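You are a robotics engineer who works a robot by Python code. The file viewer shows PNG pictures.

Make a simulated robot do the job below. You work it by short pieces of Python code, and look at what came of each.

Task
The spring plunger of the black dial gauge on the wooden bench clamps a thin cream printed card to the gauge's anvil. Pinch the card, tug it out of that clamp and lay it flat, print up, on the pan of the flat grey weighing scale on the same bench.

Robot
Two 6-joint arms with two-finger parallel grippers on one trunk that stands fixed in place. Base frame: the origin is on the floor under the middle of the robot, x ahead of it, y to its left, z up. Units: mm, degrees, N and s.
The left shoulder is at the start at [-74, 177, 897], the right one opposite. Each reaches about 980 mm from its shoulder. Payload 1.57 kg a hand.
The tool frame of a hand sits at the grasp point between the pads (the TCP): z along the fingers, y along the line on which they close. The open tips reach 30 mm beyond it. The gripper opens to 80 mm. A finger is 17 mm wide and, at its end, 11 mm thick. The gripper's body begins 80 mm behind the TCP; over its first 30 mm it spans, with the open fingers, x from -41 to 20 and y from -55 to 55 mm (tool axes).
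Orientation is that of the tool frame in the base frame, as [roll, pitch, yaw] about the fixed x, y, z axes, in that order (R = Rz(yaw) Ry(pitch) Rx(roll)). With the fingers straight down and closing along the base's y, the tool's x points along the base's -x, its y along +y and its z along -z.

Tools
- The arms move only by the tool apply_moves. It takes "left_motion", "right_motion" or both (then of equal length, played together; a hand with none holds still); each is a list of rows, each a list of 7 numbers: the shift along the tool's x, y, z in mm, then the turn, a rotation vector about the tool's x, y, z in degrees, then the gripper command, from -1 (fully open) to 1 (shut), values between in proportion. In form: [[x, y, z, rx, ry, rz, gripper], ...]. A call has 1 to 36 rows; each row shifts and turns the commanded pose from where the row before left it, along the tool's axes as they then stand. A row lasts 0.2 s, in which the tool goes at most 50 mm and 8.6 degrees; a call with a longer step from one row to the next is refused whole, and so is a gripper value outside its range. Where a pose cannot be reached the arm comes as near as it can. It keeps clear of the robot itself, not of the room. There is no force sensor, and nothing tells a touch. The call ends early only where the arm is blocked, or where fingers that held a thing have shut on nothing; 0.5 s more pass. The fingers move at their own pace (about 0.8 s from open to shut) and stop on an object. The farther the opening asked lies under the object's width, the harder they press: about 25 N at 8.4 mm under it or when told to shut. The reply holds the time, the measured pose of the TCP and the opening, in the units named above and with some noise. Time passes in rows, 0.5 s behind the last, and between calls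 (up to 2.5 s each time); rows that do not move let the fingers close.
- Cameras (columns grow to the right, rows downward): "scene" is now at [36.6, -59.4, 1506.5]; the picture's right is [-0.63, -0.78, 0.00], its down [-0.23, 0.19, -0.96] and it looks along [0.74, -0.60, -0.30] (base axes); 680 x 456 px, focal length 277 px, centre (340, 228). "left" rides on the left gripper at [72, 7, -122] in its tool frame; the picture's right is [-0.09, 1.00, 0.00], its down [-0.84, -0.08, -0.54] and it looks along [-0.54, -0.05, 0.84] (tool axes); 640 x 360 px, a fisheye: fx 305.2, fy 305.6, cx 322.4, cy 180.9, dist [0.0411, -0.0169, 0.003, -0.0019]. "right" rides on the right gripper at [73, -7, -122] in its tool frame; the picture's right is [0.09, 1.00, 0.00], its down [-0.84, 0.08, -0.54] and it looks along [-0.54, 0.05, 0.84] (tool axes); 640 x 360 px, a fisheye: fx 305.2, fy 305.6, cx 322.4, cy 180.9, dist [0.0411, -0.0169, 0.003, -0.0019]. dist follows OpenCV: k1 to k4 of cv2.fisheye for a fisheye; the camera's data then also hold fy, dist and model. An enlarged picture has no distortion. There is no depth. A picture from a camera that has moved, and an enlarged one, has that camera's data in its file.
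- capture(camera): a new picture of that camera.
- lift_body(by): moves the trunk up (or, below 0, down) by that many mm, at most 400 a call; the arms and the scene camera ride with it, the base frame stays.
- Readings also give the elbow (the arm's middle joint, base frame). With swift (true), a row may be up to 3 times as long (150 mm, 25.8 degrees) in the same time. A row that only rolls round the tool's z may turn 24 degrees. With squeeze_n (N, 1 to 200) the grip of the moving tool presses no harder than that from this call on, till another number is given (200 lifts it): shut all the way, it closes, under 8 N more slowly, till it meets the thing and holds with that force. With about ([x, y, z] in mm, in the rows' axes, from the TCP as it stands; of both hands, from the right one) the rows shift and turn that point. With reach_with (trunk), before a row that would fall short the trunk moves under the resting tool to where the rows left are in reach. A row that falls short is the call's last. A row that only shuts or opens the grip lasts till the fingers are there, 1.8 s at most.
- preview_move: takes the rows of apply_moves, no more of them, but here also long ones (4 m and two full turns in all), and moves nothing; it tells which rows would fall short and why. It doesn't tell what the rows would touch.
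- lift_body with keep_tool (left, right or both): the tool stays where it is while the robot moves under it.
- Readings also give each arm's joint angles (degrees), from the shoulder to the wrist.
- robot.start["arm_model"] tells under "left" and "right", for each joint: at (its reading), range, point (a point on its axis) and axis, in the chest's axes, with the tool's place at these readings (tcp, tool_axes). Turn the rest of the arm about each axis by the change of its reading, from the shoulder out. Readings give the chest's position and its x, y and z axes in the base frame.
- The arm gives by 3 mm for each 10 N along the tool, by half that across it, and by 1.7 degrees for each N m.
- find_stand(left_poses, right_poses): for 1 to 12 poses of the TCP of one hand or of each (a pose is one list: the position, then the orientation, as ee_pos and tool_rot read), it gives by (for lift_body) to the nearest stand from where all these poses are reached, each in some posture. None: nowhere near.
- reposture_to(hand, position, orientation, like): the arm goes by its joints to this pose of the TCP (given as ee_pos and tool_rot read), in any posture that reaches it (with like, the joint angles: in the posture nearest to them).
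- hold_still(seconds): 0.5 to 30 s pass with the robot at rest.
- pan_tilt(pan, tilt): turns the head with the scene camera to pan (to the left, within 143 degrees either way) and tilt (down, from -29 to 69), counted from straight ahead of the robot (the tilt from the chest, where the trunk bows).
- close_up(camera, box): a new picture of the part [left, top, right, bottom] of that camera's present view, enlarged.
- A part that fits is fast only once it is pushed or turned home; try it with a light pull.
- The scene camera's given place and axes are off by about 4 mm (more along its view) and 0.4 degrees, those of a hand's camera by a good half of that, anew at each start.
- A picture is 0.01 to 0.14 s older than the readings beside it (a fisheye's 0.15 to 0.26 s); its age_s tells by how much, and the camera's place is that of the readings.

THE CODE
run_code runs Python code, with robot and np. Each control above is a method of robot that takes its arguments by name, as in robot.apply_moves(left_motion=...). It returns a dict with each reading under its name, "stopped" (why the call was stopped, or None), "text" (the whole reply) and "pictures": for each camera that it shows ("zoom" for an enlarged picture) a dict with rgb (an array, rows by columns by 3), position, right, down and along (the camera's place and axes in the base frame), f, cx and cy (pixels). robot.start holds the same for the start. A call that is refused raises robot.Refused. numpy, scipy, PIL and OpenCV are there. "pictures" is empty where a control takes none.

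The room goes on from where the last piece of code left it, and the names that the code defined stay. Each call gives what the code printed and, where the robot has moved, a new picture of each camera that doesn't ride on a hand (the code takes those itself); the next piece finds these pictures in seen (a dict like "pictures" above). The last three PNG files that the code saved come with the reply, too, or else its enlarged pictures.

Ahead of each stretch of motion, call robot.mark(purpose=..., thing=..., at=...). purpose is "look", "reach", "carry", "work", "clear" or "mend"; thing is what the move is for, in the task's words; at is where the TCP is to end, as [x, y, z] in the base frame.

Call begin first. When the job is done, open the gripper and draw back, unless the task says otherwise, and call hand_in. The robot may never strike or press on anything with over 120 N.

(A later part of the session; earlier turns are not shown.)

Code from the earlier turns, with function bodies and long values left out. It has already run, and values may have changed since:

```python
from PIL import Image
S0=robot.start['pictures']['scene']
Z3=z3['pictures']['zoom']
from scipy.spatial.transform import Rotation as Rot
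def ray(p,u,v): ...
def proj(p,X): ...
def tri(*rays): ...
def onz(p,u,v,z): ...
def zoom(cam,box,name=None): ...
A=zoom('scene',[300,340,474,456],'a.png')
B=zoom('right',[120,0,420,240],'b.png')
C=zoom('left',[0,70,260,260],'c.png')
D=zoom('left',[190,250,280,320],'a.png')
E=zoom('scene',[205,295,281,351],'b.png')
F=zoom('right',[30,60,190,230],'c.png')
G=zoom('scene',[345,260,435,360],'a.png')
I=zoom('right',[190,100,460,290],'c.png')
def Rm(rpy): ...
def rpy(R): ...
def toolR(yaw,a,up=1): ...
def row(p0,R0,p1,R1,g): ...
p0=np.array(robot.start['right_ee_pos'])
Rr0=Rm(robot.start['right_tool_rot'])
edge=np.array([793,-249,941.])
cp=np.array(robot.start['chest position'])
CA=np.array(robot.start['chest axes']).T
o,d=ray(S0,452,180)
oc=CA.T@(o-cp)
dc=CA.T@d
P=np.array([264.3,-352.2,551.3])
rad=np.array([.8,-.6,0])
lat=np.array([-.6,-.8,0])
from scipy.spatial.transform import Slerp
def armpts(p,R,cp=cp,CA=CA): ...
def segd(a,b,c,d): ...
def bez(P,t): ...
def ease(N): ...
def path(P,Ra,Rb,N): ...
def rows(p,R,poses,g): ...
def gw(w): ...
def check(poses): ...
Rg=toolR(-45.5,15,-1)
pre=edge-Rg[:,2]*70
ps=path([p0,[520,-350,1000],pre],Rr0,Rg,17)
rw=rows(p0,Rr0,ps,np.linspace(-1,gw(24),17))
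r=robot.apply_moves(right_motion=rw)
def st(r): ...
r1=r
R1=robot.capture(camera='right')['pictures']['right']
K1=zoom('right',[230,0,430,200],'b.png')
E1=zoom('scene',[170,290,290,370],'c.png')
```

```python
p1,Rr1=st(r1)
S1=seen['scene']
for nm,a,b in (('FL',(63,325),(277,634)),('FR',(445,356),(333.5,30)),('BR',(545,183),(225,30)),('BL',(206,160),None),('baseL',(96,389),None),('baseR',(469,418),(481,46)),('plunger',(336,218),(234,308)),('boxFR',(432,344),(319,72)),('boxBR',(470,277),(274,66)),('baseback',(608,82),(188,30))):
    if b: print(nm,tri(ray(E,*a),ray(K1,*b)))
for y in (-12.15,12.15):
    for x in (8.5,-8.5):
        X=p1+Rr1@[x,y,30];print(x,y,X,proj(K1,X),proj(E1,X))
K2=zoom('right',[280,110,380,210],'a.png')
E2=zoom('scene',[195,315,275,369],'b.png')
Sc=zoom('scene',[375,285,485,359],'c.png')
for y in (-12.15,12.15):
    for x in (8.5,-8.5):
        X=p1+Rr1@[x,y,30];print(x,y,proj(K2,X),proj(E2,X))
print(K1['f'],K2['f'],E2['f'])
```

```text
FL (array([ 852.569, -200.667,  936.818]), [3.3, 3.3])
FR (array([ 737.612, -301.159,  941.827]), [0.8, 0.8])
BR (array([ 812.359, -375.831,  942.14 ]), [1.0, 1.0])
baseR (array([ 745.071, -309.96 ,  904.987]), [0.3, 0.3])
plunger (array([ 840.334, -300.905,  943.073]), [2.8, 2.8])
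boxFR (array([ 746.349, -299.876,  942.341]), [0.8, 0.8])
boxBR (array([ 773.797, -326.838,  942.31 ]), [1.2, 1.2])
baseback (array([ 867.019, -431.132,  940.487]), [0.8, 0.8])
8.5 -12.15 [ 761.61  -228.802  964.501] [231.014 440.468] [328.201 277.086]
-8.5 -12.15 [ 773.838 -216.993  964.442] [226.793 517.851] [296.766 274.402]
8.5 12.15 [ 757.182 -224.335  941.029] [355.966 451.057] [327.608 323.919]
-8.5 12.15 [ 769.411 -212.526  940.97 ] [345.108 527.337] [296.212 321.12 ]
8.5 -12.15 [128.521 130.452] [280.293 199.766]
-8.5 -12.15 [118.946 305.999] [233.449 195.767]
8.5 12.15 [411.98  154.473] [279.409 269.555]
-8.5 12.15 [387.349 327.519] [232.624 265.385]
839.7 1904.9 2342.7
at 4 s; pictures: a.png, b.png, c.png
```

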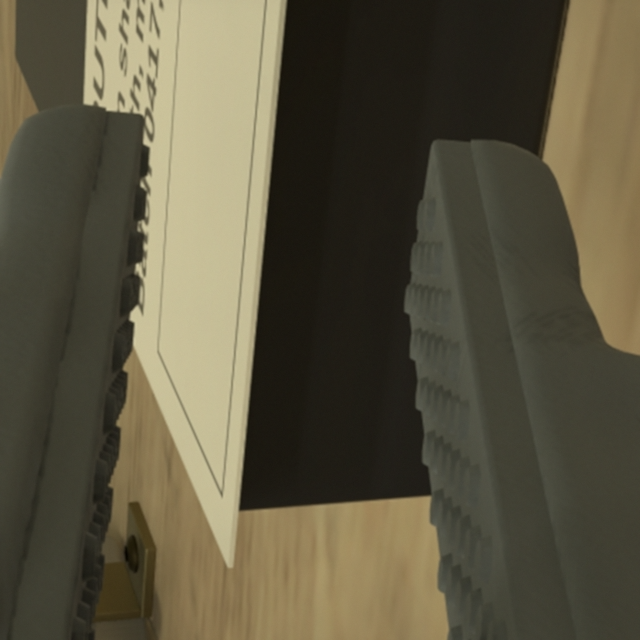

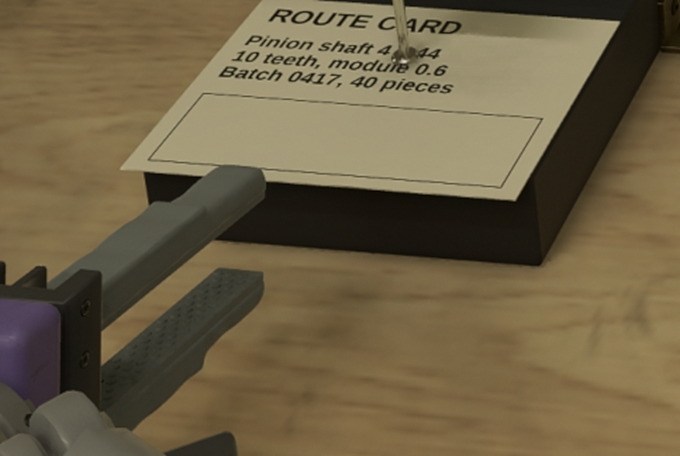

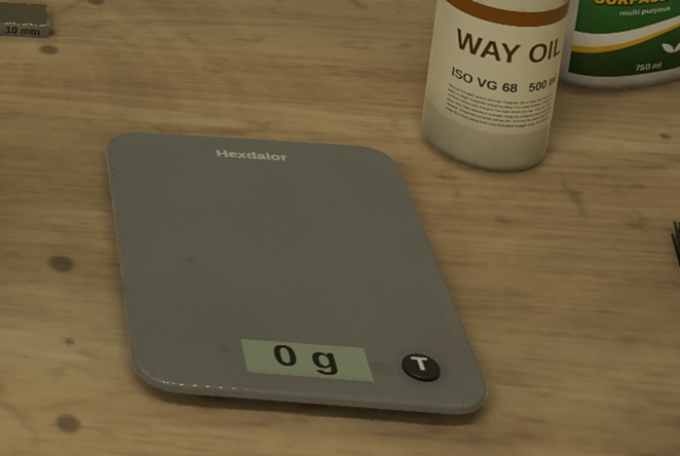

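```python
from scipy.optimize import least_squares
def corr(p,c):
    M=np.c_[p['right'],p['down'],p['along']]
    M2=M@Rot.from_rotvec(c[3:6],degrees=True).as_matrix()
    q=dict(p);q['position']=p['position']+M@c[:3];q['right'],q['down'],q['along']=M2.T
    return q
init=dict(cx=790,cy=-250,cz=941,cyaw=-45,cw=148,cl=105,bx=800,by=-258,byaw=-45,bw=150,bl=170,zb=903,zs=924,tipz=30,tipw=8.5,gap=0.3,px=842,py=-300,
 k1x=430,k1y=-437,k2x=482,k2y=-438,k3x=450,k3y=-516,k4x=478,k4y=-592,k5x=583,k5y=-371,
 d1x=450,d1y=-685,d2x=434,d2y=-668,d3x=391,d3y=-707,d4x=409,d4y=-726,m=6,m2=45,m3=6)
keys=list(init)
def fr(x,y,z,yaw):
    n=np.array([np.cos(np.radians(yaw)),np.sin(np.radians(yaw)),0]);l=np.array([-n[1],n[0],0])
    return lambda a,b,c=0: np.array([x,y,z+c])+a*n+b*l
def model(v):
    c=fr(v['cx'],v['cy'],v['cz'],v['cyaw']);b=fr(v['bx'],v['by'],v['zb'],v['byaw']);h=v['cz']-v['zb']-.5
    w=v['cw']/2;bw=v['bw']/2
    P=dict(FL=c(0,w),FR=c(0,-w),BR=c(v['cl'],-w),BL=c(v['cl'],w),bL=b(0,bw),bR=b(0,-bw),bbR=b(v['bl'],-bw,h),bbL=b(v['bl'],bw,h),
      xFR=c(v['m'],-w+v['m3']),xFL=c(v['m'],w-v['m3']),xBR=c(v['m2'],-w+v['m3']),xBL=c(v['m2'],w-v['m3']),bLt=b(0,bw,h),bRt=b(0,-bw,h),pl=np.array([v['px'],v['py'],v['cz']+1]))
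    for i in range(1,6):P['k%d'%i]=np.array([v['k%dx'%i],v['k%dy'%i],v['zb']])
    for i in range(1,5):P['d%d'%i]=np.array([v['d%dx'%i],v['d%dy'%i],v['zs']])
    for nm,(p,R,w) in dict(a=(p0,Rr0,80.1),b=(p1,Rr1,24.3)).items():
        for sx,nx in ((1,'p'),(-1,'m')):
            for sy,ny in ((1,'p'),(-1,'m')):
                P[nm+nx+ny]=p+R@[sx*v['tipw'],sy*(w/2+v['gap']),v['tipz']]
    return P
obs=[(0,E,'FL',63,325),(0,E,'FR',445,356),(0,E,'BR',545,183),(0,E,'BL',206,160),(0,E,'bL',96,389),(0,E,'bR',469,418),(0,E,'bbR',608,82),(0,E,'bbL',287,62),
(0,E,'xFR',432,344),(0,E,'xBR',470,277),(0,E,'xFL',90,317),(0,E,'xBL',145,252),(0,E,'pl',336,218),
(1,K1,'FL',277,634),(1,K1,'FR',333.5,30),(1,K1,'BR',225,30),(1,K1,'bR',481,46),(1,K1,'xFR',319,72),(1,K1,'xBR',274,66),(1,K1,'bbR',188,30),(1,K1,'pl',234,308),
(1,K2,'FL',229,568),(1,K2,'xFL',222,496),(1,K2,'xBL',158,351),
(2,D,'bL',520,352),
(0,A,'k1',227,213),(1,B,'k1',407,375),(2,C,'k1',367.5,300),(0,A,'k2',176,160),(1,B,'k2',403,431),(2,C,'k2',391,339.5),(0,A,'k3',294,127),(2,C,'k3',311,324),
(0,A,'k4',336,57),(1,B,'k4',218,414),(2,C,'k4',269,348),(0,A,'k5',11,119),(1,B,'k5',468,525),(2,C,'k5',480,400),
(0,Sc,'d1',241,339),(1,F,'d1',474,341),(2,C,'d1',162,344),(0,Sc,'d2',246,372),(1,F,'d2',491,317),(2,C,'d2',164,329),(0,Sc,'d3',374,382),(1,F,'d3',394,242),(2,C,'d3',94,299),(0,Sc,'d4',365,348),(1,F,'d4',377,267),(2,C,'d4',95,315),
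(1,K2,'bpm',142,115),(1,K2,'bpp',432,141),(0,E2,'bpp',263,272),(0,E2,'bmp',219,268),(1,I,'apm',159,158),(1,I,'app',476,187),(1,I,'amm',161,213),(1,I,'amp',462,238),(0,G,'apm',381,343),(0,G,'amm',353,325)]
lines=[(1,K2,'bL','bLt',240,510),(1,K2,'bL','bLt',430,495),(1,K1,'bL','bR',412,450),(1,K2,'bL','bR',567,0),(1,K1,'bR','bRt',345,31),(2,D,'bL','bR',196,199),(2,D,'FL','FR',168,270),(2,D,'FL','FR',426,387),(0,E,'bL','bLt',86,329)]
def res(x):
    v=dict(zip(keys,x[18:]));P=model(v);out=[];cc={}
    def cam(i,p):
        if id(p) not in cc: cc[id(p)]=corr(p,x[6*i:6*i+6])
        return cc[id(p)]
    for i,p,n,u,w in obs: out+=list((proj(cam(i,p),P[n])-[u,w])/(1+p['f']/1500))
    for i,p,n1,n2,u,w in lines:
        a=proj(cam(i,p),P[n1]);b=proj(cam(i,p),P[n2]);t=(b-a)/np.linalg.norm(b-a);out.append((t[0]*(w-a[1])-t[1]*(u-a[0]))/(1+p['f']/1500))
    out+=list(x[:18]/np.array([3,3,5,.3,.3,.3]+[1.5,1.5,2.5,.2,.2,.2]*2))
    out+=[(v['tipz']-30)/.7,(v['tipw']-8.5)/.7,(v['gap']-.3)/.5]
    return np.array(out)
sol=least_squares(res,np.r_[np.zeros(18),[init[k] for k in keys]])
sd=np.sqrt(np.diag(np.linalg.inv(sol.jac.T@sol.jac)))
print(sol.cost,len(sol.fun),np.abs(sol.fun).max());print(sol.x[:18].reshape(3,6))
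V=dict(zip(keys,sol.x[18:]));CC=sol.x[:18].reshape(3,6)
print({k:(round(float(V[k]),1),round(float(s),1)) for k,s in zip(keys,sd[18:])})
nb=np.array([np.cos(np.radians(V['byaw'])),np.sin(np.radians(V['byaw'])),0])
print('overhang',(V['bx']-V['cx'])*nb[0]+(V['by']-V['cy'])*nb[1],'plunger',(V['px']-V['cx'])*nb[0]+(V['py']-V['cy'])*nb[1],-(V['px']-V['cx'])*nb[1]+(V['py']-V['cy'])*nb[0])
Scc=corr(Sc,CC[0]);Fc=corr(F,CC[1])
for a,b in (((137,388),(582,362)),((495,411),(304,155)),((388,146),(168,376)),((104,131),(420,530)),((421,365),(341,221))):
    print(onz(Scc,*a,V['zs']),onz(Fc,*b,V['zs']))
```

```text
37.318238422560825 152 4.118678918669724
[[ 1.708  5.298  5.221  0.26  -0.022 -0.075]
 [-1.456  1.636 -3.846 -0.099  0.045  0.124]
 [ 0.422  0.359  0.028 -0.205  0.09   0.256]]
{'cx': (791.3, 1.1), 'cy': (-252.4, 0.6), 'cz': (941.3, 0.4), 'cyaw': (-45.0, 0.2), 'cw': (146.8, 0.7), 'cl': (106.6, 1.1), 'bx': (801.6, 1.3), 'by': (-262.5, 0.7), 'byaw': (-44.9, 0.2), 'bw': (148.2, 0.9), 'bl': (168.0, 1.6), 'zb': (901.5, 0.6), 'zs': (920.1, 1.8), 'tipz': (29.3, 0.6), 'tipw': (8.4, 0.2), 'gap': (0.6, 0.2), 'px': (842.4, 1.6), 'py': (-303.8, 1.0), 'k1x': (431.8, 1.0), 'k1y': (-439.4, 0.9), 'k2x': (484.1, 1.1), 'k2y': (-440.7, 0.9), 'k3x': (454.1, 1.3), 'k3y': (-523.3, 1.4), 'k4x': (481.5, 1.2), 'k4y': (-597.1, 1.2), 'k5x': (584.5, 1.3), 'k5y': (-372.7, 0.9), 'd1x': (454.0, 1.4), 'd1y': (-690.6, 2.1), 'd2x': (437.1, 1.3), 'd2y': (-674.4, 2.0), 'd3x': (394.8, 1.2), 'd3y': (-716.9, 2.2), 'd4x': (411.2, 1.3), 'd4y': (-732.9, 2.3), 'm': (6.1, 0.5), 'm2': (44.6, 0.6), 'm3': (7.3, 0.3)}
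overhang 14.367154761653776 plunger 72.43565596158928 -0.3921577942728689
[ 463.604 -623.813  920.097] [ 462.926 -625.704  920.097]
[ 347.452 -743.712  920.097] [ 351.55  -747.735  920.097]
[ 503.889 -900.086  920.097] [ 497.115 -893.854  920.097]
[ 620.487 -780.32   920.097] [ 617.966 -777.376  920.097]
[ 386.832 -744.856  920.097] [ 385.469 -742.326  920.097]
at 4 s; pictures: none, as the robot has not moved
```

```python
n=np.array([1,-1,0])/np.sqrt(2);lft=np.array([1,1,0])/np.sqrt(2);up=np.array([0,0,1.])
edge=np.array([V['cx'],V['cy'],V['cz']])
Rg=toolR(-45,15,-1)
tipg=edge+n*11.5+up*0.7
pg=tipg-Rg[:,2]*30
ps=path([p1,pg],Rr1,Rg,5)
rw=rows(p1,Rr1,ps,gw(24));print(np.array(rw).round(1))
robot.mark(purpose='reach',thing='thin cream printed card',at=[float(v) for v in pg.round()])
r=r2=robot.apply_moves(right_motion=rw)
p2,Rr2=st(r);print(r['stopped'],p2,pg,r['right_tool_rot'],r['right_width'])
def rel(X): d=X-edge;return np.array([d@n,d@lft,d[2]])
print('tip',rel(p2+Rr2[:,2]*30))
K3=zoom('right',[270,90,390,210],'a.png')
K4=zoom('right',[180,0,460,280],'b.png')
E3=zoom('scene',[195,305,285,365],'c.png')
PP=model(V)
for k in ('FL','FR','bL','bR','pl'): print(k,proj(corr(K4,CC[1]),PP[k]))
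```

```text
[[ 0.3 -0.3  4.6  0.  -0.1 -0.   0.4]
 [ 0.9 -0.7 12.2  0.  -0.2 -0.   0.4]
 [ 1.5 -1.2 19.8  0.  -0.4 -0.   0.4]
 [ 1.  -0.7 12.2  0.  -0.2 -0.   0.4]
 [ 0.4 -0.3  4.6  0.  -0.1 -0.   0.4]]
None [ 777.2 -241.6  948.6] [ 778.982 -240.051  949.789] [-105.1, -0.1, -134.5] 24.3
tip [11.321 -2.116 -0.539]
FL [323.249 553.877]
FR [387.314  67.618]
bL [411.645 515.917]
bR [515.657  77.148]
pl [290.35  279.115]
at 5 s; pictures: scene, a.png, b.png, c.png
```

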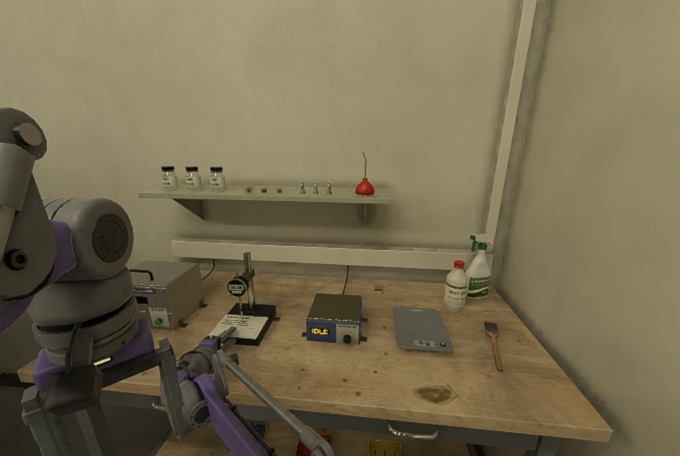

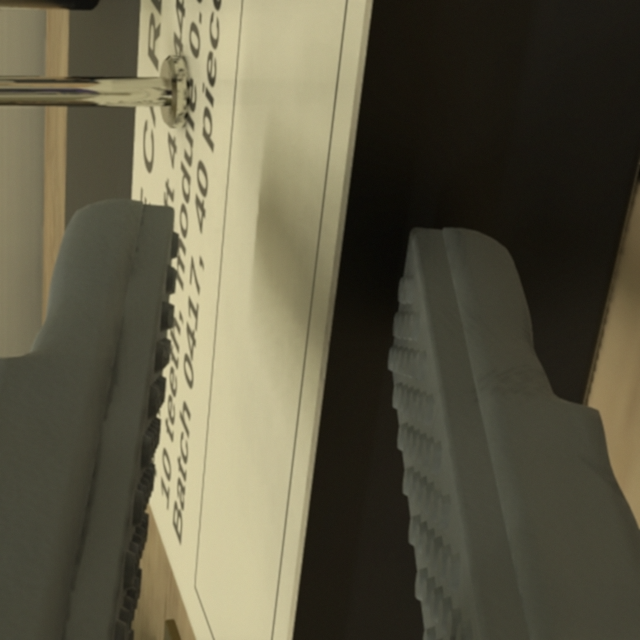

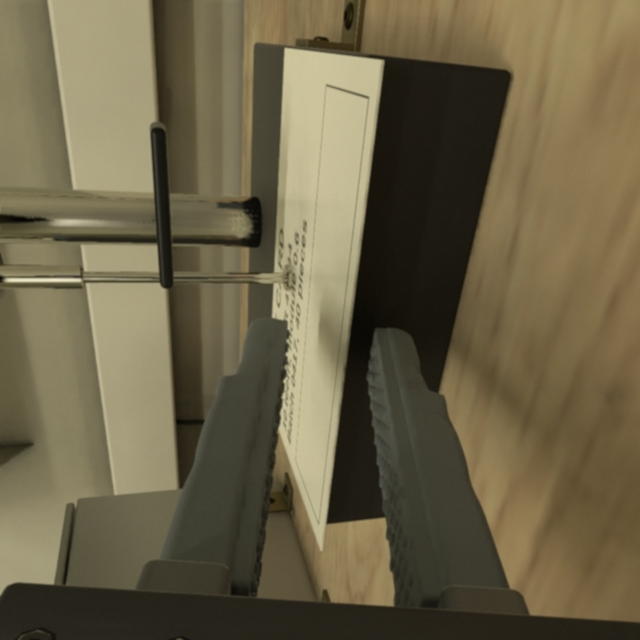

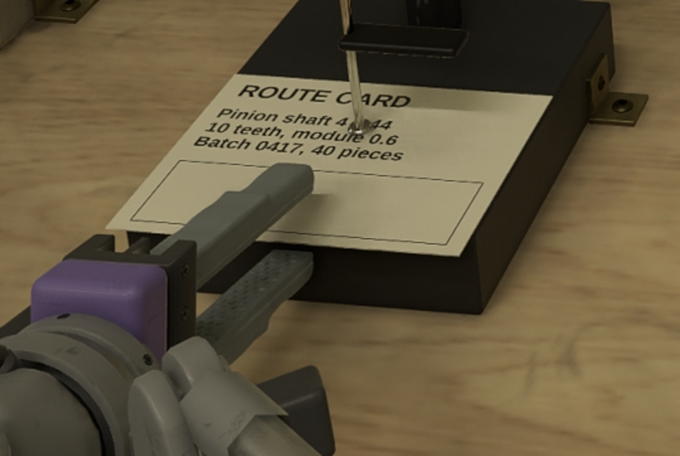

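```python
obs+=[(1,K4,'FL',321,550),(1,K4,'FR',384.5,59),(1,K4,'BR',284,48),(1,K4,'bR',511,72),(1,K4,'xFR',368,97.5),(1,K4,'xBR',326,85),(1,K4,'bbR',255,43),(1,K4,'pl',290,277),(1,K3,'pl',176,91),(1,K3,'xBL',195,587)]
lines+=[(1,K4,'bL','bLt',328,523),(1,K4,'bL','bLt',384,517),(1,K3,'FL','FR',374,0),(1,K3,'FL','FR',295,640),(1,K3,'bL','bR',639,163),(1,K3,'bL','bR',584,402),(1,K3,'xFL','xFR',347,0),(1,K3,'xFL','xFR',273,640)]
sol=least_squares(res,sol.x)
sd=np.sqrt(np.diag(np.linalg.inv(sol.jac.T@sol.jac)))
print(sol.cost,len(sol.fun),np.abs(sol.fun).max());print(sol.x[:18].reshape(3,6))
V=dict(zip(keys,sol.x[18:]));CC=sol.x[:18].reshape(3,6)
print({k:(round(float(V[k]),1),round(float(s),1)) for k,s in zip(keys[:18],sd[18:])})
edge=np.array([V['cx'],V['cy'],V['cz']])
print('tip',rel(p2+Rr2[:,2]*V['tipz']),'base',rel(np.array([V['bx'],V['by'],V['zb']])))
```

```text
69.60108168992096 180 4.1606025835636435
[[-0.185  5.374  2.104  0.372  0.169 -0.106]
 [-0.565  2.682 -3.949  0.209 -0.233  0.072]
 [ 0.76   0.193 -1.411 -0.247  0.073  0.311]]
{'cx': (792.0, 1.0), 'cy': (-253.3, 0.5), 'cz': (941.5, 0.3), 'cyaw': (-45.0, 0.2), 'cw': (148.0, 0.6), 'cl': (107.7, 1.0), 'bx': (803.5, 1.1), 'by': (-264.0, 0.6), 'byaw': (-45.0, 0.1), 'bw': (149.9, 0.7), 'bl': (168.1, 1.5), 'zb': (900.9, 0.5), 'zs': (919.3, 1.8), 'tipz': (29.3, 0.6), 'tipw': (8.3, 0.2), 'gap': (0.6, 0.2), 'px': (844.2, 1.4), 'py': (-305.6, 0.7)}
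tip [ 9.591 -1.957 -0.513] base [ 15.741   0.602 -40.629]
at 5 s; pictures: none, as the robot has not moved
```

```python
d=Rr2.T@(n*3+up*0.8)
robot.mark(purpose='reach',thing='thin cream printed card',at=[float(v) for v in (p2+n*3+up*.8).round()])
r=r3=robot.apply_moves(right_motion=[[*map(float,d),0,0,0,gw(14)],[0,0,0,0,0,0,1]])
p3,Rr3=st(r);print(r['stopped'],p3,r['right_tool_rot'],r['right_width'])
print('tip',rel(p3+Rr3[:,2]*V['tipz']))
K5=zoom('right',[270,90,390,210],'a.png')
K6=zoom('right',[110,0,410,280],'b.png')
E4=zoom('scene',[180,270,315,360],'c.png')
```

```text
None [ 779.5 -242.6  952.1] [-104.5, 0.1, -134.4] 1.7
tip [12.002 -0.961  3.283]
at 6 s; pictures: scene, a.png, b.png, c.png
```

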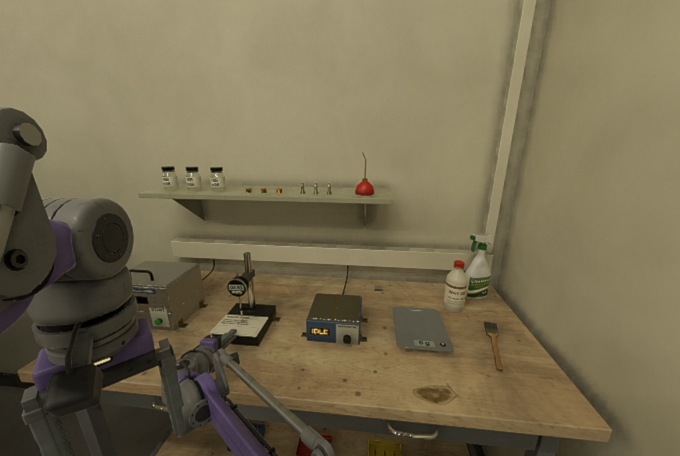

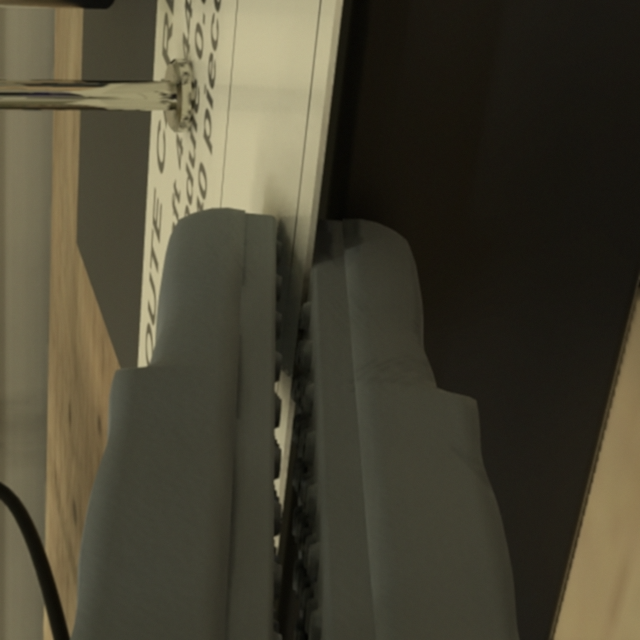

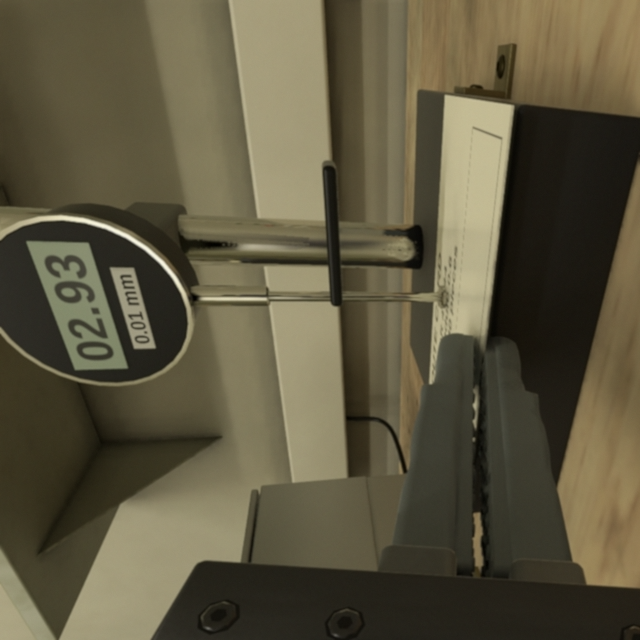

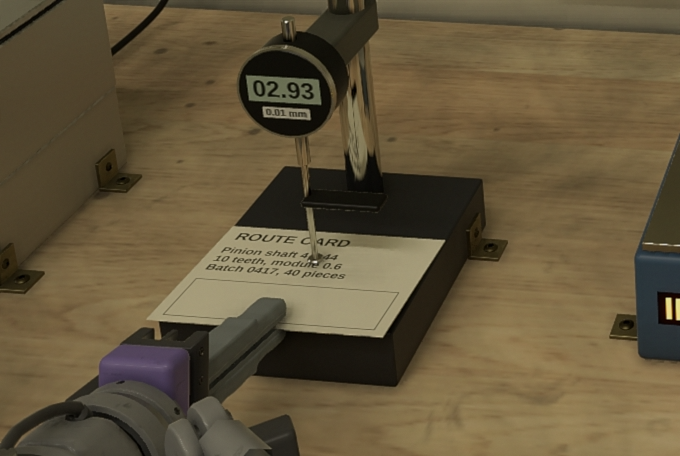

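```python
pt=p3-n*55
robot.mark(purpose='work',thing='thin cream printed card',at=[float(v) for v in pt.round()])
r=r4=robot.apply_moves(right_motion=rows(p3,Rr3,path([p3,pt],Rr3,Rr3,7),1))
p4,Rr4=st(r);print(r['stopped'],p4,r['right_tool_rot'],r['right_width'])
print('tip',rel(p4+Rr4[:,2]*V['tipz']))
K7=zoom('right',[270,90,390,210],'a.png')
K8=zoom('right',[110,0,410,280],'b.png')
E5=zoom('scene',[170,270,320,370],'c.png')
```

```text
None [ 742.  -205.5  952.4] [-104.4, -0.1, -134.4] 1.2
tip [-40.735  -1.269   3.633]
at 8 s; pictures: scene, a.png, b.png, c.png
```

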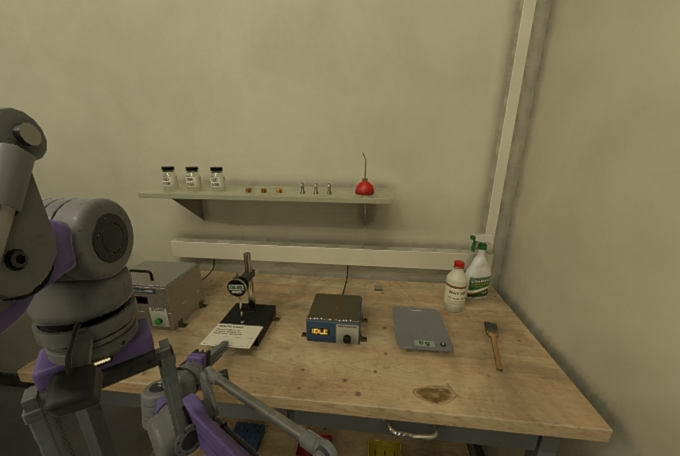

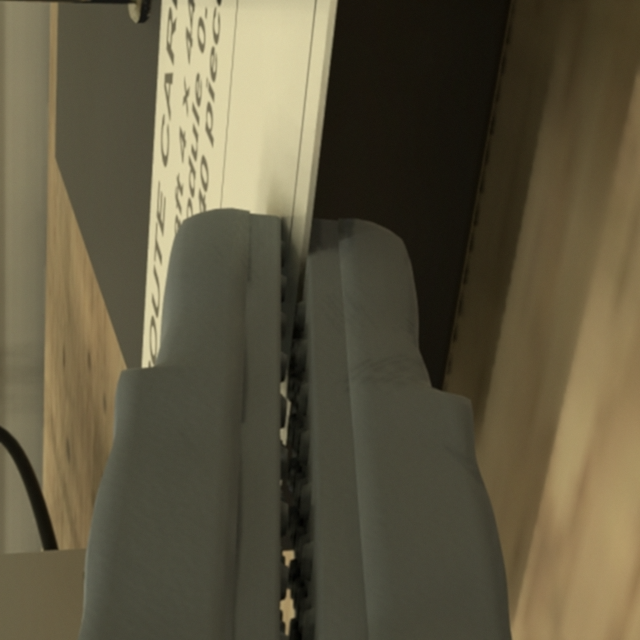

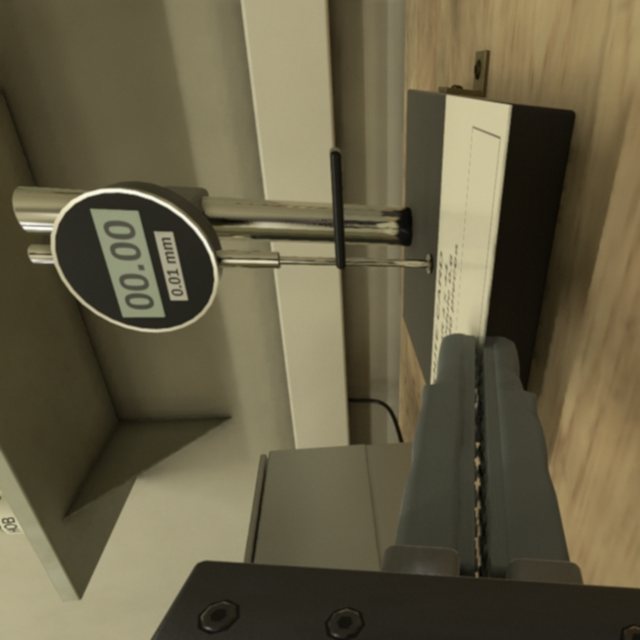

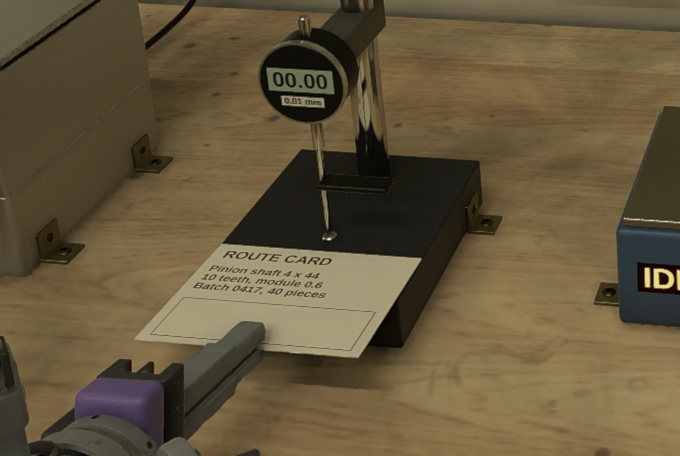

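```python
def W3(a,l,z): return a*n+l*lft+z*up
def nl(X): return np.array([X@n,X@lft,X[2]])
Dm=zoom('scene',[285,285,385,352],'a.png')
Dc=corr(Dm,CC[0])
tip4=nl(p4+Rr4[:,2]*30);print(tip4)
def plan(P,N,a0,a1,y0,y1):
    out=[]
    T=np.linspace(0,1,400);Q=np.array([bez(P,t) for t in T]);s=np.r_[0,np.cumsum(np.linalg.norm(np.diff(Q,axis=0),axis=1))];s/=s[-1]
    for e in ease(N):
        q=bez(P,np.interp(e,s,T));k=np.clip((e-.15)/.7,0,1);k=k*k*(3-2*k)
        S=toolR(y0+(y1-y0)*k,a0+(a1-a0)*k,-1);out.append((W3(*q)-S[:,2]*30,S))
    return out
P=[tip4,[665,380,1040],[650,400,1000],[660,200,1030],[690,-120,1060],[830,-199,1030],[858,-199,978]]
ps=plan(P,22,14.4,25,-44.4,-44.4)
for q,S in ps:
    El,B5,Wc,d,j6=armpts(q,S);lf=(np.array([349,-70,1176.]),np.array([349,-70,1430.]))
    print(nl(q+S[:,2]*30).round(),'far',nl(q+S[:,2]*124).round(),'reach %.0f j6 %.0f left %.0f'%(d,j6,min(segd(El,B5,*lf),segd(B5,Wc,*lf))))
rw=rows(p4,Rr4,ps,1)
print(robot.preview_move(right_motion=rw)['text'])
```

```text
[699.04  379.654 944.939]
[697. 380. 952.] far [788. 381. 928.] reach 591 j6 54 left 109
[689. 380. 970.] far [780. 381. 947.] reach 591 j6 55 left 97
[675. 373. 997.] far [766. 374. 974.] reach 586 j6 56 left 78
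[ 667.  341. 1011.] far [758. 341. 988.] reach 561 j6 55 left 69
[ 667.  304. 1017.] far [758. 305. 993.] reach 535 j6 53 left 74
[ 669.  268. 1020.] far [760. 269. 996.] reach 512 j6 50 left 85
[ 672.  231. 1023.] far [763. 232. 998.] reach 492 j6 47 left 100
[ 677.  195. 1026.] far [767. 196. 999.] reach 474 j6 44 left 119
[ 683.  159. 1028.] far [ 773.  160. 1000.] reach 460 j6 40 left 141
[ 690.  123. 1030.] far [ 779.  124. 1000.] reach 449 j6 36 left 164
[ 698.   87. 1032.] far [ 786.   88. 1000.] reach 441 j6 32 left 190
[ 707.   51. 1033.] far [795.  52. 999.] reach 436 j6 28 left 216
[ 717.   16. 1033.] far [804.  17. 998.] reach 434 j6 24 left 243
[ 729.  -19. 1033.] far [815. -18. 996.] reach 435 j6 20 left 268
[ 742.  -53. 1032.] far [828. -52. 994.] reach 439 j6 18 left 290
[ 757.  -87. 1030.] far [843. -86. 991.] reach 445 j6 17 left 310
[ 775. -119. 1026.] far [ 860. -118.  987.] reach 454 j6 17 left 325
[ 795. -149. 1021.] far [ 880. -148.  981.] reach 465 j6 18 left 337
[ 818. -176. 1011.] far [ 903. -175.  971.] reach 480 j6 19 left 345
[ 841. -193.  997.] far [ 926. -192.  957.] reach 493 j6 19 left 349
[ 854. -198.  984.] far [ 939. -198.  944.] reach 500 j6 19 left 350
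[ 858. -199.  978.] far [ 943. -198.  938.] reach 501 j6 19 left 350
every row is in reach
at 8 s; pictures: scene, a.png
```

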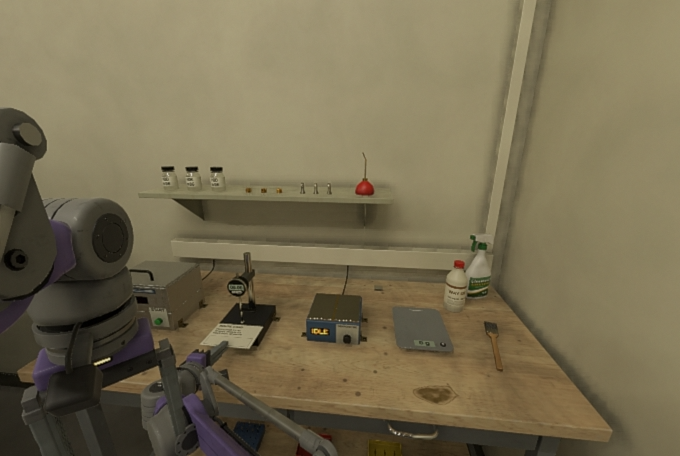

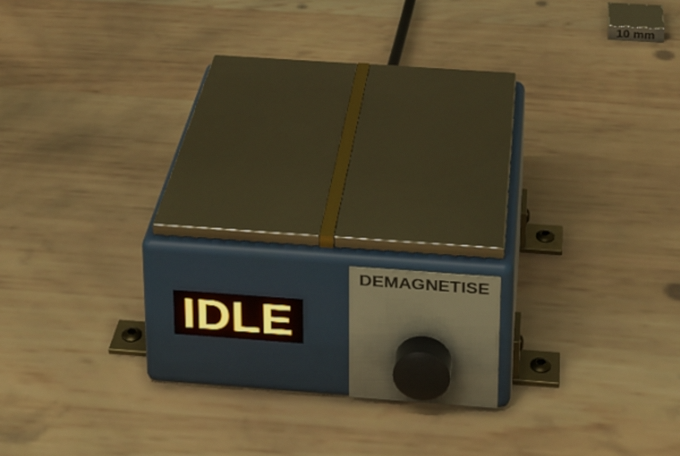

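```python
Cc=corr(C,CC[2])
print(nl(onz(Dc,150,380,901)),nl(onz(Dc,508,408,901)))
for a,b in (((153,225),(422,497)),((503,247),(283,440)),((515,73),(263,506)),((215,55),(388,549))):
    X,e=tri(ray(Dc,*a),ray(Cc,*b));print(nl(X),e)
def boxd(X,lo,hi): return np.linalg.norm(np.maximum(0,np.maximum(np.array(lo)-X,X-np.array(hi))))
P=[tip4,[668,380,1025],[650,400,985],[650,200,1010],[640,-170,1070],[810,-205,1035],[858,-199,978]]
ps=plan(P,22,14.4,25,-44.4,-44.4)
for q,S in ps:
    El,B5,Wc,d,j6=armpts(q,S);lf=(np.array([349,-70,1176.]),np.array([349,-70,1430.]))
    pts=[nl(q+S@[x,0,z]) for x in np.linspace(-76,76,9) for z in (18,70,124)]
    print(nl(q+S[:,2]*30).round(),'far',nl(q+S[:,2]*124).round(),'j6 %.0f left %.0f demag %.0f gauge %.0f'%(j6,min(segd(El,B5,*lf),segd(B5,Wc,*lf)),min(boxd(X,[785,-5,900],[950,170,995]) for X in pts),min(boxd(X,[754,305,900],[925,456,941]) for X in pts)))
rw=rows(p4,Rr4,ps,1)
print(robot.preview_move(right_motion=rw)['text'])
```

```text
[794.719 163.592 901.   ] [793.681  -3.751 901.   ]
[796.643 159.817 983.437] [0.5, 0.5]
[797.316   0.117 982.246] [1.5, 1.5]
[953.573   0.306 980.752] [0.4, 0.4]
[946.467 159.081 984.83 ] [0.3, 0.3]
[696. 380. 952.] far [787. 381. 929.] j6 54 left 109 demag 135 gauge 0
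[688. 380. 970.] far [779. 381. 947.] j6 55 left 97 demag 135 gauge 6
[672. 365. 992.] far [763. 366. 969.] j6 56 left 80 demag 122 gauge 28
[ 664.  329. 1000.] far [755. 330. 977.] j6 54 left 77 demag 89 gauge 36
[ 661.  292. 1005.] far [752. 293. 982.] j6 52 left 83 demag 57 gauge 41
[ 661.  255. 1009.] far [752. 256. 985.] j6 50 left 95 demag 34 gauge 44
[ 662.  218. 1013.] far [752. 219. 988.] j6 47 left 110 demag 32 gauge 48
[ 664.  180. 1016.] far [754. 181. 990.] j6 44 left 128 demag 30 gauge 68
[ 668.  143. 1020.] far [757. 144. 992.] j6 40 left 147 demag 27 gauge 99
[ 672.  106. 1023.] far [761. 107. 993.] j6 36 left 170 demag 23 gauge 133
[ 678.   69. 1026.] far [767.  70. 994.] j6 31 left 196 demag 17 gauge 168
[ 686.   32. 1028.] far [774.  33. 995.] j6 27 left 224 demag 11 gauge 203
[ 695.   -4. 1030.] far [782.  -3. 995.] j6 23 left 252 demag 3 gauge 238
[ 706.  -40. 1032.] far [793. -39. 995.] j6 19 left 278 demag 0 gauge 273
[ 720.  -75. 1032.] far [806. -74. 994.] j6 17 left 301 demag 0 gauge 308
[ 736. -109. 1031.] far [ 822. -108.  992.] j6 17 left 320 demag 27 gauge 341
[ 756. -140. 1028.] far [ 841. -139.  988.] j6 17 left 334 demag 58 gauge 371
[ 781. -168. 1022.] far [ 866. -167.  982.] j6 18 left 344 demag 86 gauge 398
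[ 810. -189. 1011.] far [ 895. -188.  971.] j6 19 left 349 demag 107 gauge 418
[ 837. -198.  996.] far [ 922. -197.  956.] j6 20 left 351 demag 116 gauge 427
[ 853. -199.  983.] far [ 938. -199.  944.] j6 19 left 351 demag 118 gauge 428
[ 858. -199.  978.] far [ 943. -198.  938.] j6 19 left 350 demag 117 gauge 427
every row is in reach
at 8 s; pictures: scene
```

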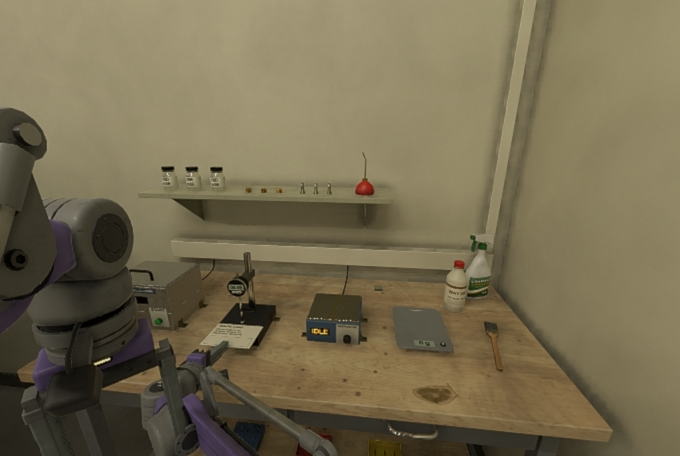

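```python
P=[tip4,[668,380,1025],[650,400,980],[650,200,1045],[635,-170,1130],[810,-205,1050],[858,-199,978]]
ps=plan(P,23,14.4,25,-44.4,-44.4)
cl=min(boxd(nl(q+S@[x,0,z]),[790,-5,900],[955,168,984]) for q,S in ps for x in np.linspace(-76,76,9) for z in (18,70,124))
print(cl);assert cl>30
rw=rows(p4,Rr4,ps,1)
pv=robot.preview_move(right_motion=rw)['text'];print(pv);assert 'every row' in pv
robot.mark(purpose='carry',thing='thin cream printed card',at=[float(v) for v in (W3(858,-199,950)-ps[-1][1][:,2]*30).round()])
r=r5=robot.apply_moves(right_motion=rw)
p5,Rr5=st(r);print(r['text']);print('tip',nl(p5+Rr5[:,2]*30))
R5=robot.capture(camera='right')['pictures']['right']
Image.fromarray(R5['rgb']).resize((1280,720),Image.LANCZOS).save('a.png')
K9=zoom('right',[200,0,480,280],'b.png')
E6=zoom('scene',[365,280,485,360],'c.png')
```

```text
39.87852077485627
every row is in reach
time: 12.8
left_ee_pos: [349.4, -23.9, 1205.8]
left_tool_rot: [-180.0, -0.1, -180.0]
left_width: 80.0
left_joint angles: [-32.3, 20.4, 0.0, 29.2, -5.8, 80.8, 32.8]
left_elbow: [85.9, 113.1, 1192.8]
right_ee_pos: [446.3, -726.2, 984.7]
right_tool_rot: [-115.5, 0.2, -134.8]
right_width: 0.1
right_joint angles: [50.5, 20.9, 0.0, 102.9, 26.0, 19.6, -109.2]
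right_elbow: [63.0, -272.2, 1199.0]
right joints allow a turn about the tool's z of: [280.0, -60.0]
trunk travel left (down, up): [-179.0, 148.0]
chest position: [-103.6, -0.3, 902.7]
chest axes: [[0.9821, 0.0, -0.1883], [0.0, 1.0, 0.0], [0.1883, 0.0, 0.9821]]
head pan, tilt: [-38.9, 17.2]
tip [ 856.16  -197.78   971.785]
at 13 s; pictures: scene, a.png, b.png, c.png
```

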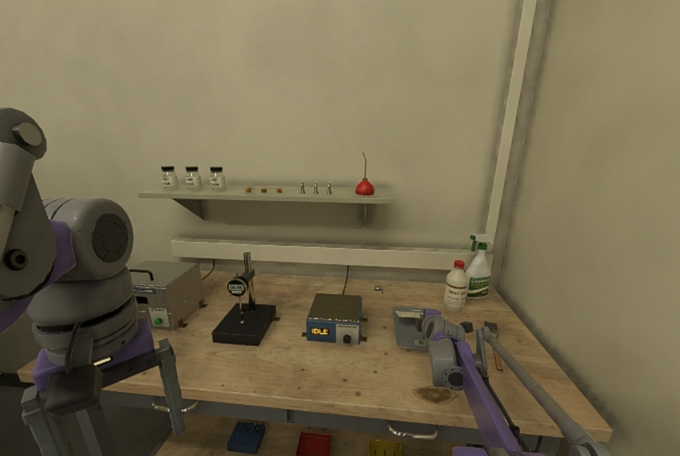

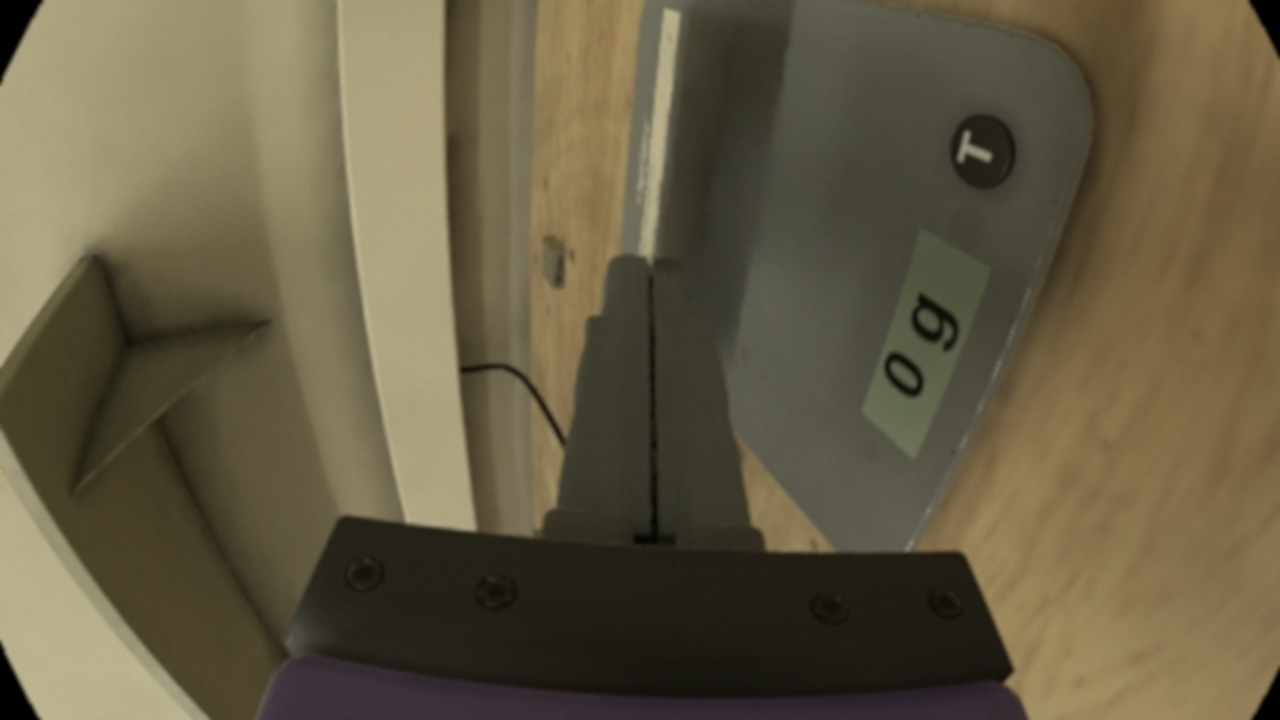

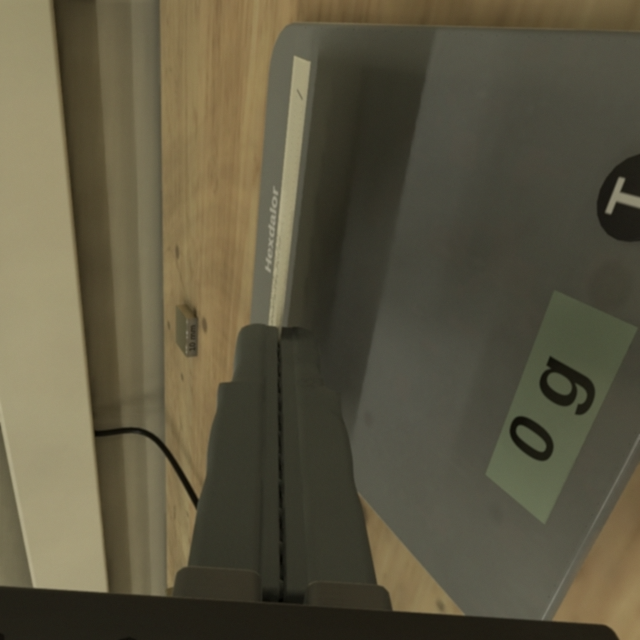

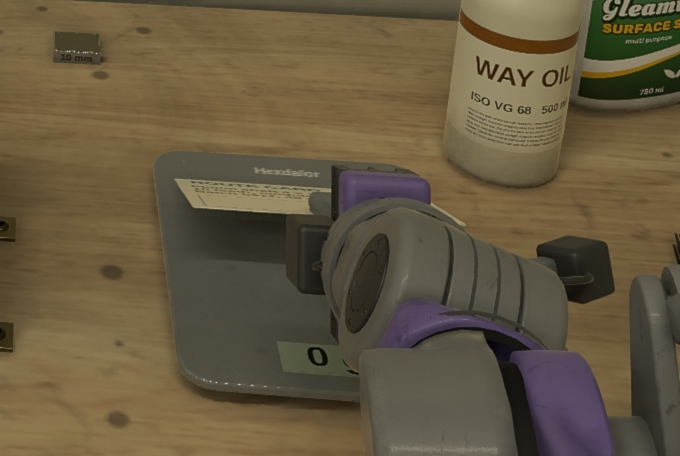

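```python
obs+=[(1,K9,'d1',485,475),(1,K9,'d2',545,524),(1,K9,'d3',638,327),(1,K9,'d4',554,290)]
sol=least_squares(res,sol.x)
sd=np.sqrt(np.diag(np.linalg.inv(sol.jac.T@sol.jac)))
print(sol.cost,len(sol.fun),np.abs(sol.fun).max());print(sol.x[:18].reshape(3,6))
V=dict(zip(keys,sol.x[18:]));CC=sol.x[:18].reshape(3,6)
print({k:(round(float(V[k]),1),round(float(s),1)) for k,s in zip(keys[:18],sd[18:])})
PP=model(V)
for k in ('d1','d2','d3','d4'):print(k,nl(PP[k]))
Scc=corr(Sc,CC[0]);K9c=corr(K9,CC[1]);E6c=corr(E6,CC[0])
for a in ((137,388),(495,411),(388,146),(104,131),(421,365)): print(nl(onz(Scc,*a,V['zs'])))
for x in (73,-75):
    for z in (18,123):
        X=p5+Rr5@[x,0,z];print(x,z,nl(X),proj(K9c,X),proj(E6c,X))
print([nl(tri(ray(K9,*a),ray(F,*b))[0]) for a,b in (((485,475),(474,341)),((545,524),(491,317)),((638,327),(394,242)),((554,290),(377,267)))])
```

```text
76.23438313284153 188 4.047050102440937
[[ 0.761  5.837  2.671  0.41   0.052 -0.184]
 [-0.68   2.598 -5.068  0.076 -0.184  0.006]
 [ 0.488  0.26  -0.887 -0.22   0.083  0.202]]
{'cx': (791.2, 0.9), 'cy': (-252.8, 0.4), 'cz': (941.7, 0.3), 'cyaw': (-44.8, 0.1), 'cw': (148.1, 0.6), 'cl': (107.8, 1.0), 'bx': (802.9, 1.1), 'by': (-263.5, 0.5), 'byaw': (-44.9, 0.1), 'bw': (150.1, 0.7), 'bl': (168.1, 1.5), 'zb': (901.0, 0.5), 'zs': (919.2, 0.7), 'tipz': (28.9, 0.5), 'tipw': (8.3, 0.2), 'gap': (0.7, 0.2), 'px': (843.6, 1.3), 'py': (-305.1, 0.6)}
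d1 [ 812.838 -169.619  919.173]
d2 [ 789.259 -170.116  919.173]
d3 [ 789.119 -229.488  919.173]
d4 [ 812.51  -229.337  919.173]
[ 771.84  -114.751  919.173]
[ 774.787 -282.777  919.173]
[ 998.387 -283.171  919.173]
[ 995.723 -114.74   919.173]
[ 803.68  -255.601  919.173]
73 18 [ 845.584 -270.835  976.696] [311.911  65.828] [463.895 227.845]
73 123 [ 940.354 -270.346  931.493] [296.178  60.822] [414.558 198.3  ]
-75 18 [ 845.067 -122.836  977.213] [258.258 559.56 ] [190.873 209.816]
-75 123 [ 939.838 -122.348  932.009] [263.152 406.022] [170.963 182.596]
[array([ 817.814, -166.628,  909.945]), array([ 793.337, -167.829,  910.81 ]), array([ 793.63 , -228.212,  910.7  ]), array([ 816.76 , -228.05 ,  910.961])]
at 13 s; pictures: none, as the robot has not moved
```

```python
def tp(a_n,z,a,off=0,l=-198.0):
    S=toolR(-44.8,a,-1);return (W3(a_n,l,z)-S[:,2]*30-S[:,1]*off,S)
ps=[tp(856,967,25.5),tp(855.5,959,25.5),tp(853.5,952,25.5),tp(851.5,946.5,25.5),tp(851,944,25.5)]
robot.mark(purpose='carry',thing='thin cream printed card',at=[float(v) for v in ps[-1][0].round()])
r=r6=robot.apply_moves(right_motion=rows(p5,Rr5,ps,1))
p6,Rr6=st(r);print(r['stopped'],r['right_width'],r['right_tool_rot'],'tip',nl(p6+Rr6[:,2]*30))
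K10=zoom('right',[220,0,540,300],'b.png')
K11=zoom('right',[280,80,420,220],'a.png')
E7=zoom('scene',[365,280,485,360],'c.png')
```

```text
None 0.8 [-114.9, 0.2, -134.7] tip [ 849.788 -198.157  945.569]
at 14 s; pictures: scene, b.png, a.png, c.png
```

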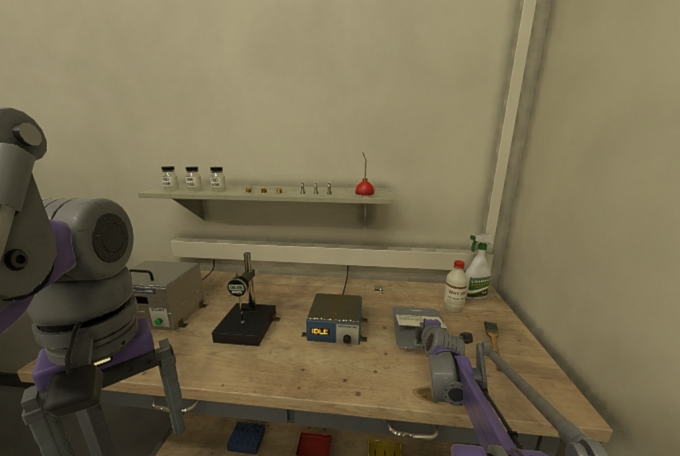

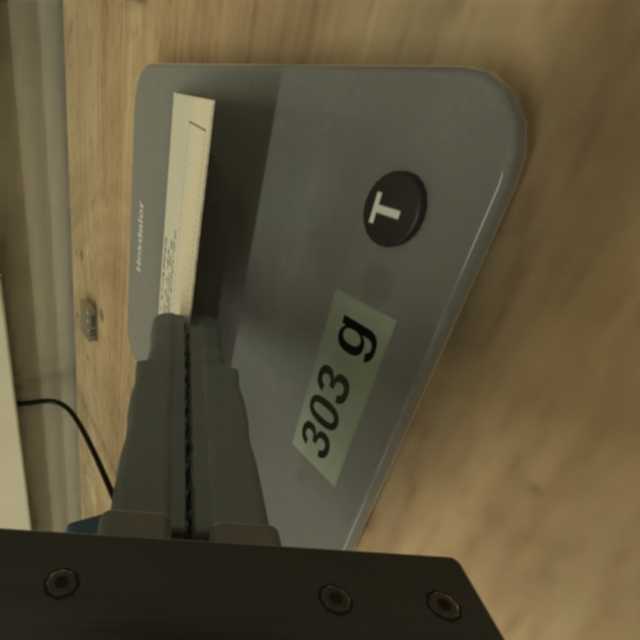

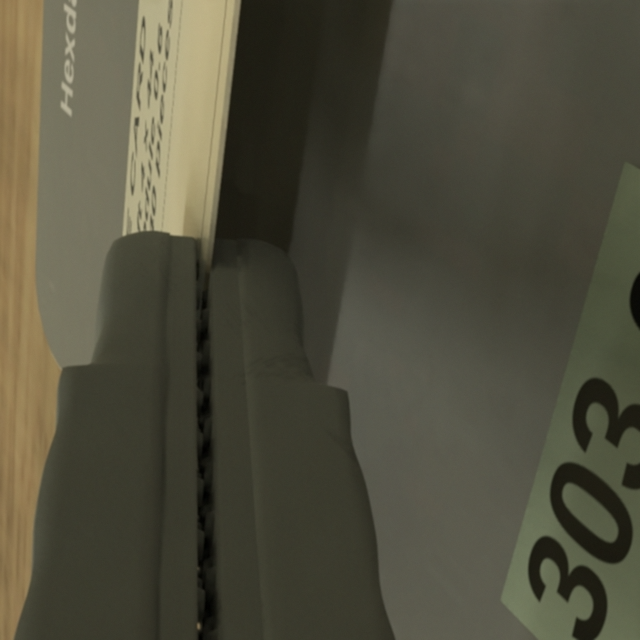

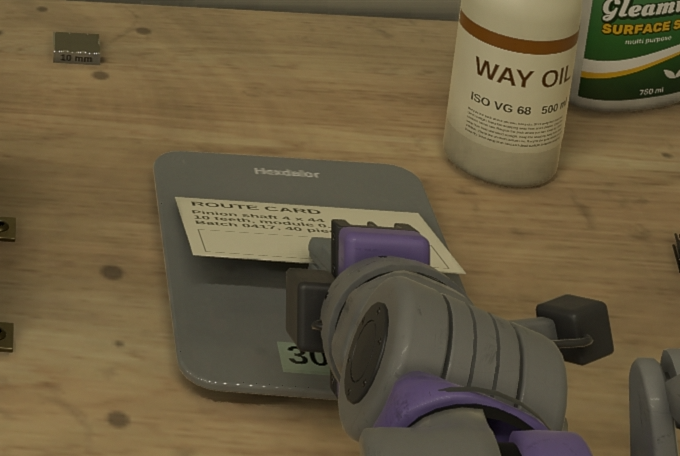

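```python
pc,Rc=ps[-1]
ps2=[(pc,Rc),tp(847,935.5,29.5,7),tp(845.5,933,35.5,7),tp(842,932,41,7),tp(833,932,43,7),tp(822,934,43,7)]
rw=rows(pc,Rc,ps2,gw(14));rw[0][:6]=[0]*6
pv=robot.preview_move(right_motion=rw)['text'];print(pv);assert 'every row' in pv
robot.mark(purpose='clear',thing='thin cream printed card',at=[float(v) for v in ps2[-1][0].round()])
r=r7=robot.apply_moves(right_motion=rw)
p7,Rr7=st(r);print(r['stopped'],r['right_width'],r['right_tool_rot'],'tip',nl(p7+Rr7@[0,7,30]))
K12=zoom('right',[140,0,500,300],'b.png')
E8=zoom('scene',[365,280,485,360],'c.png')
```

```text
every row is in reach
None 14.7 [-133.0, 0.2, -134.7] tip [ 822.773 -199.72   933.821]
at 16 s; pictures: scene, b.png, c.png
```

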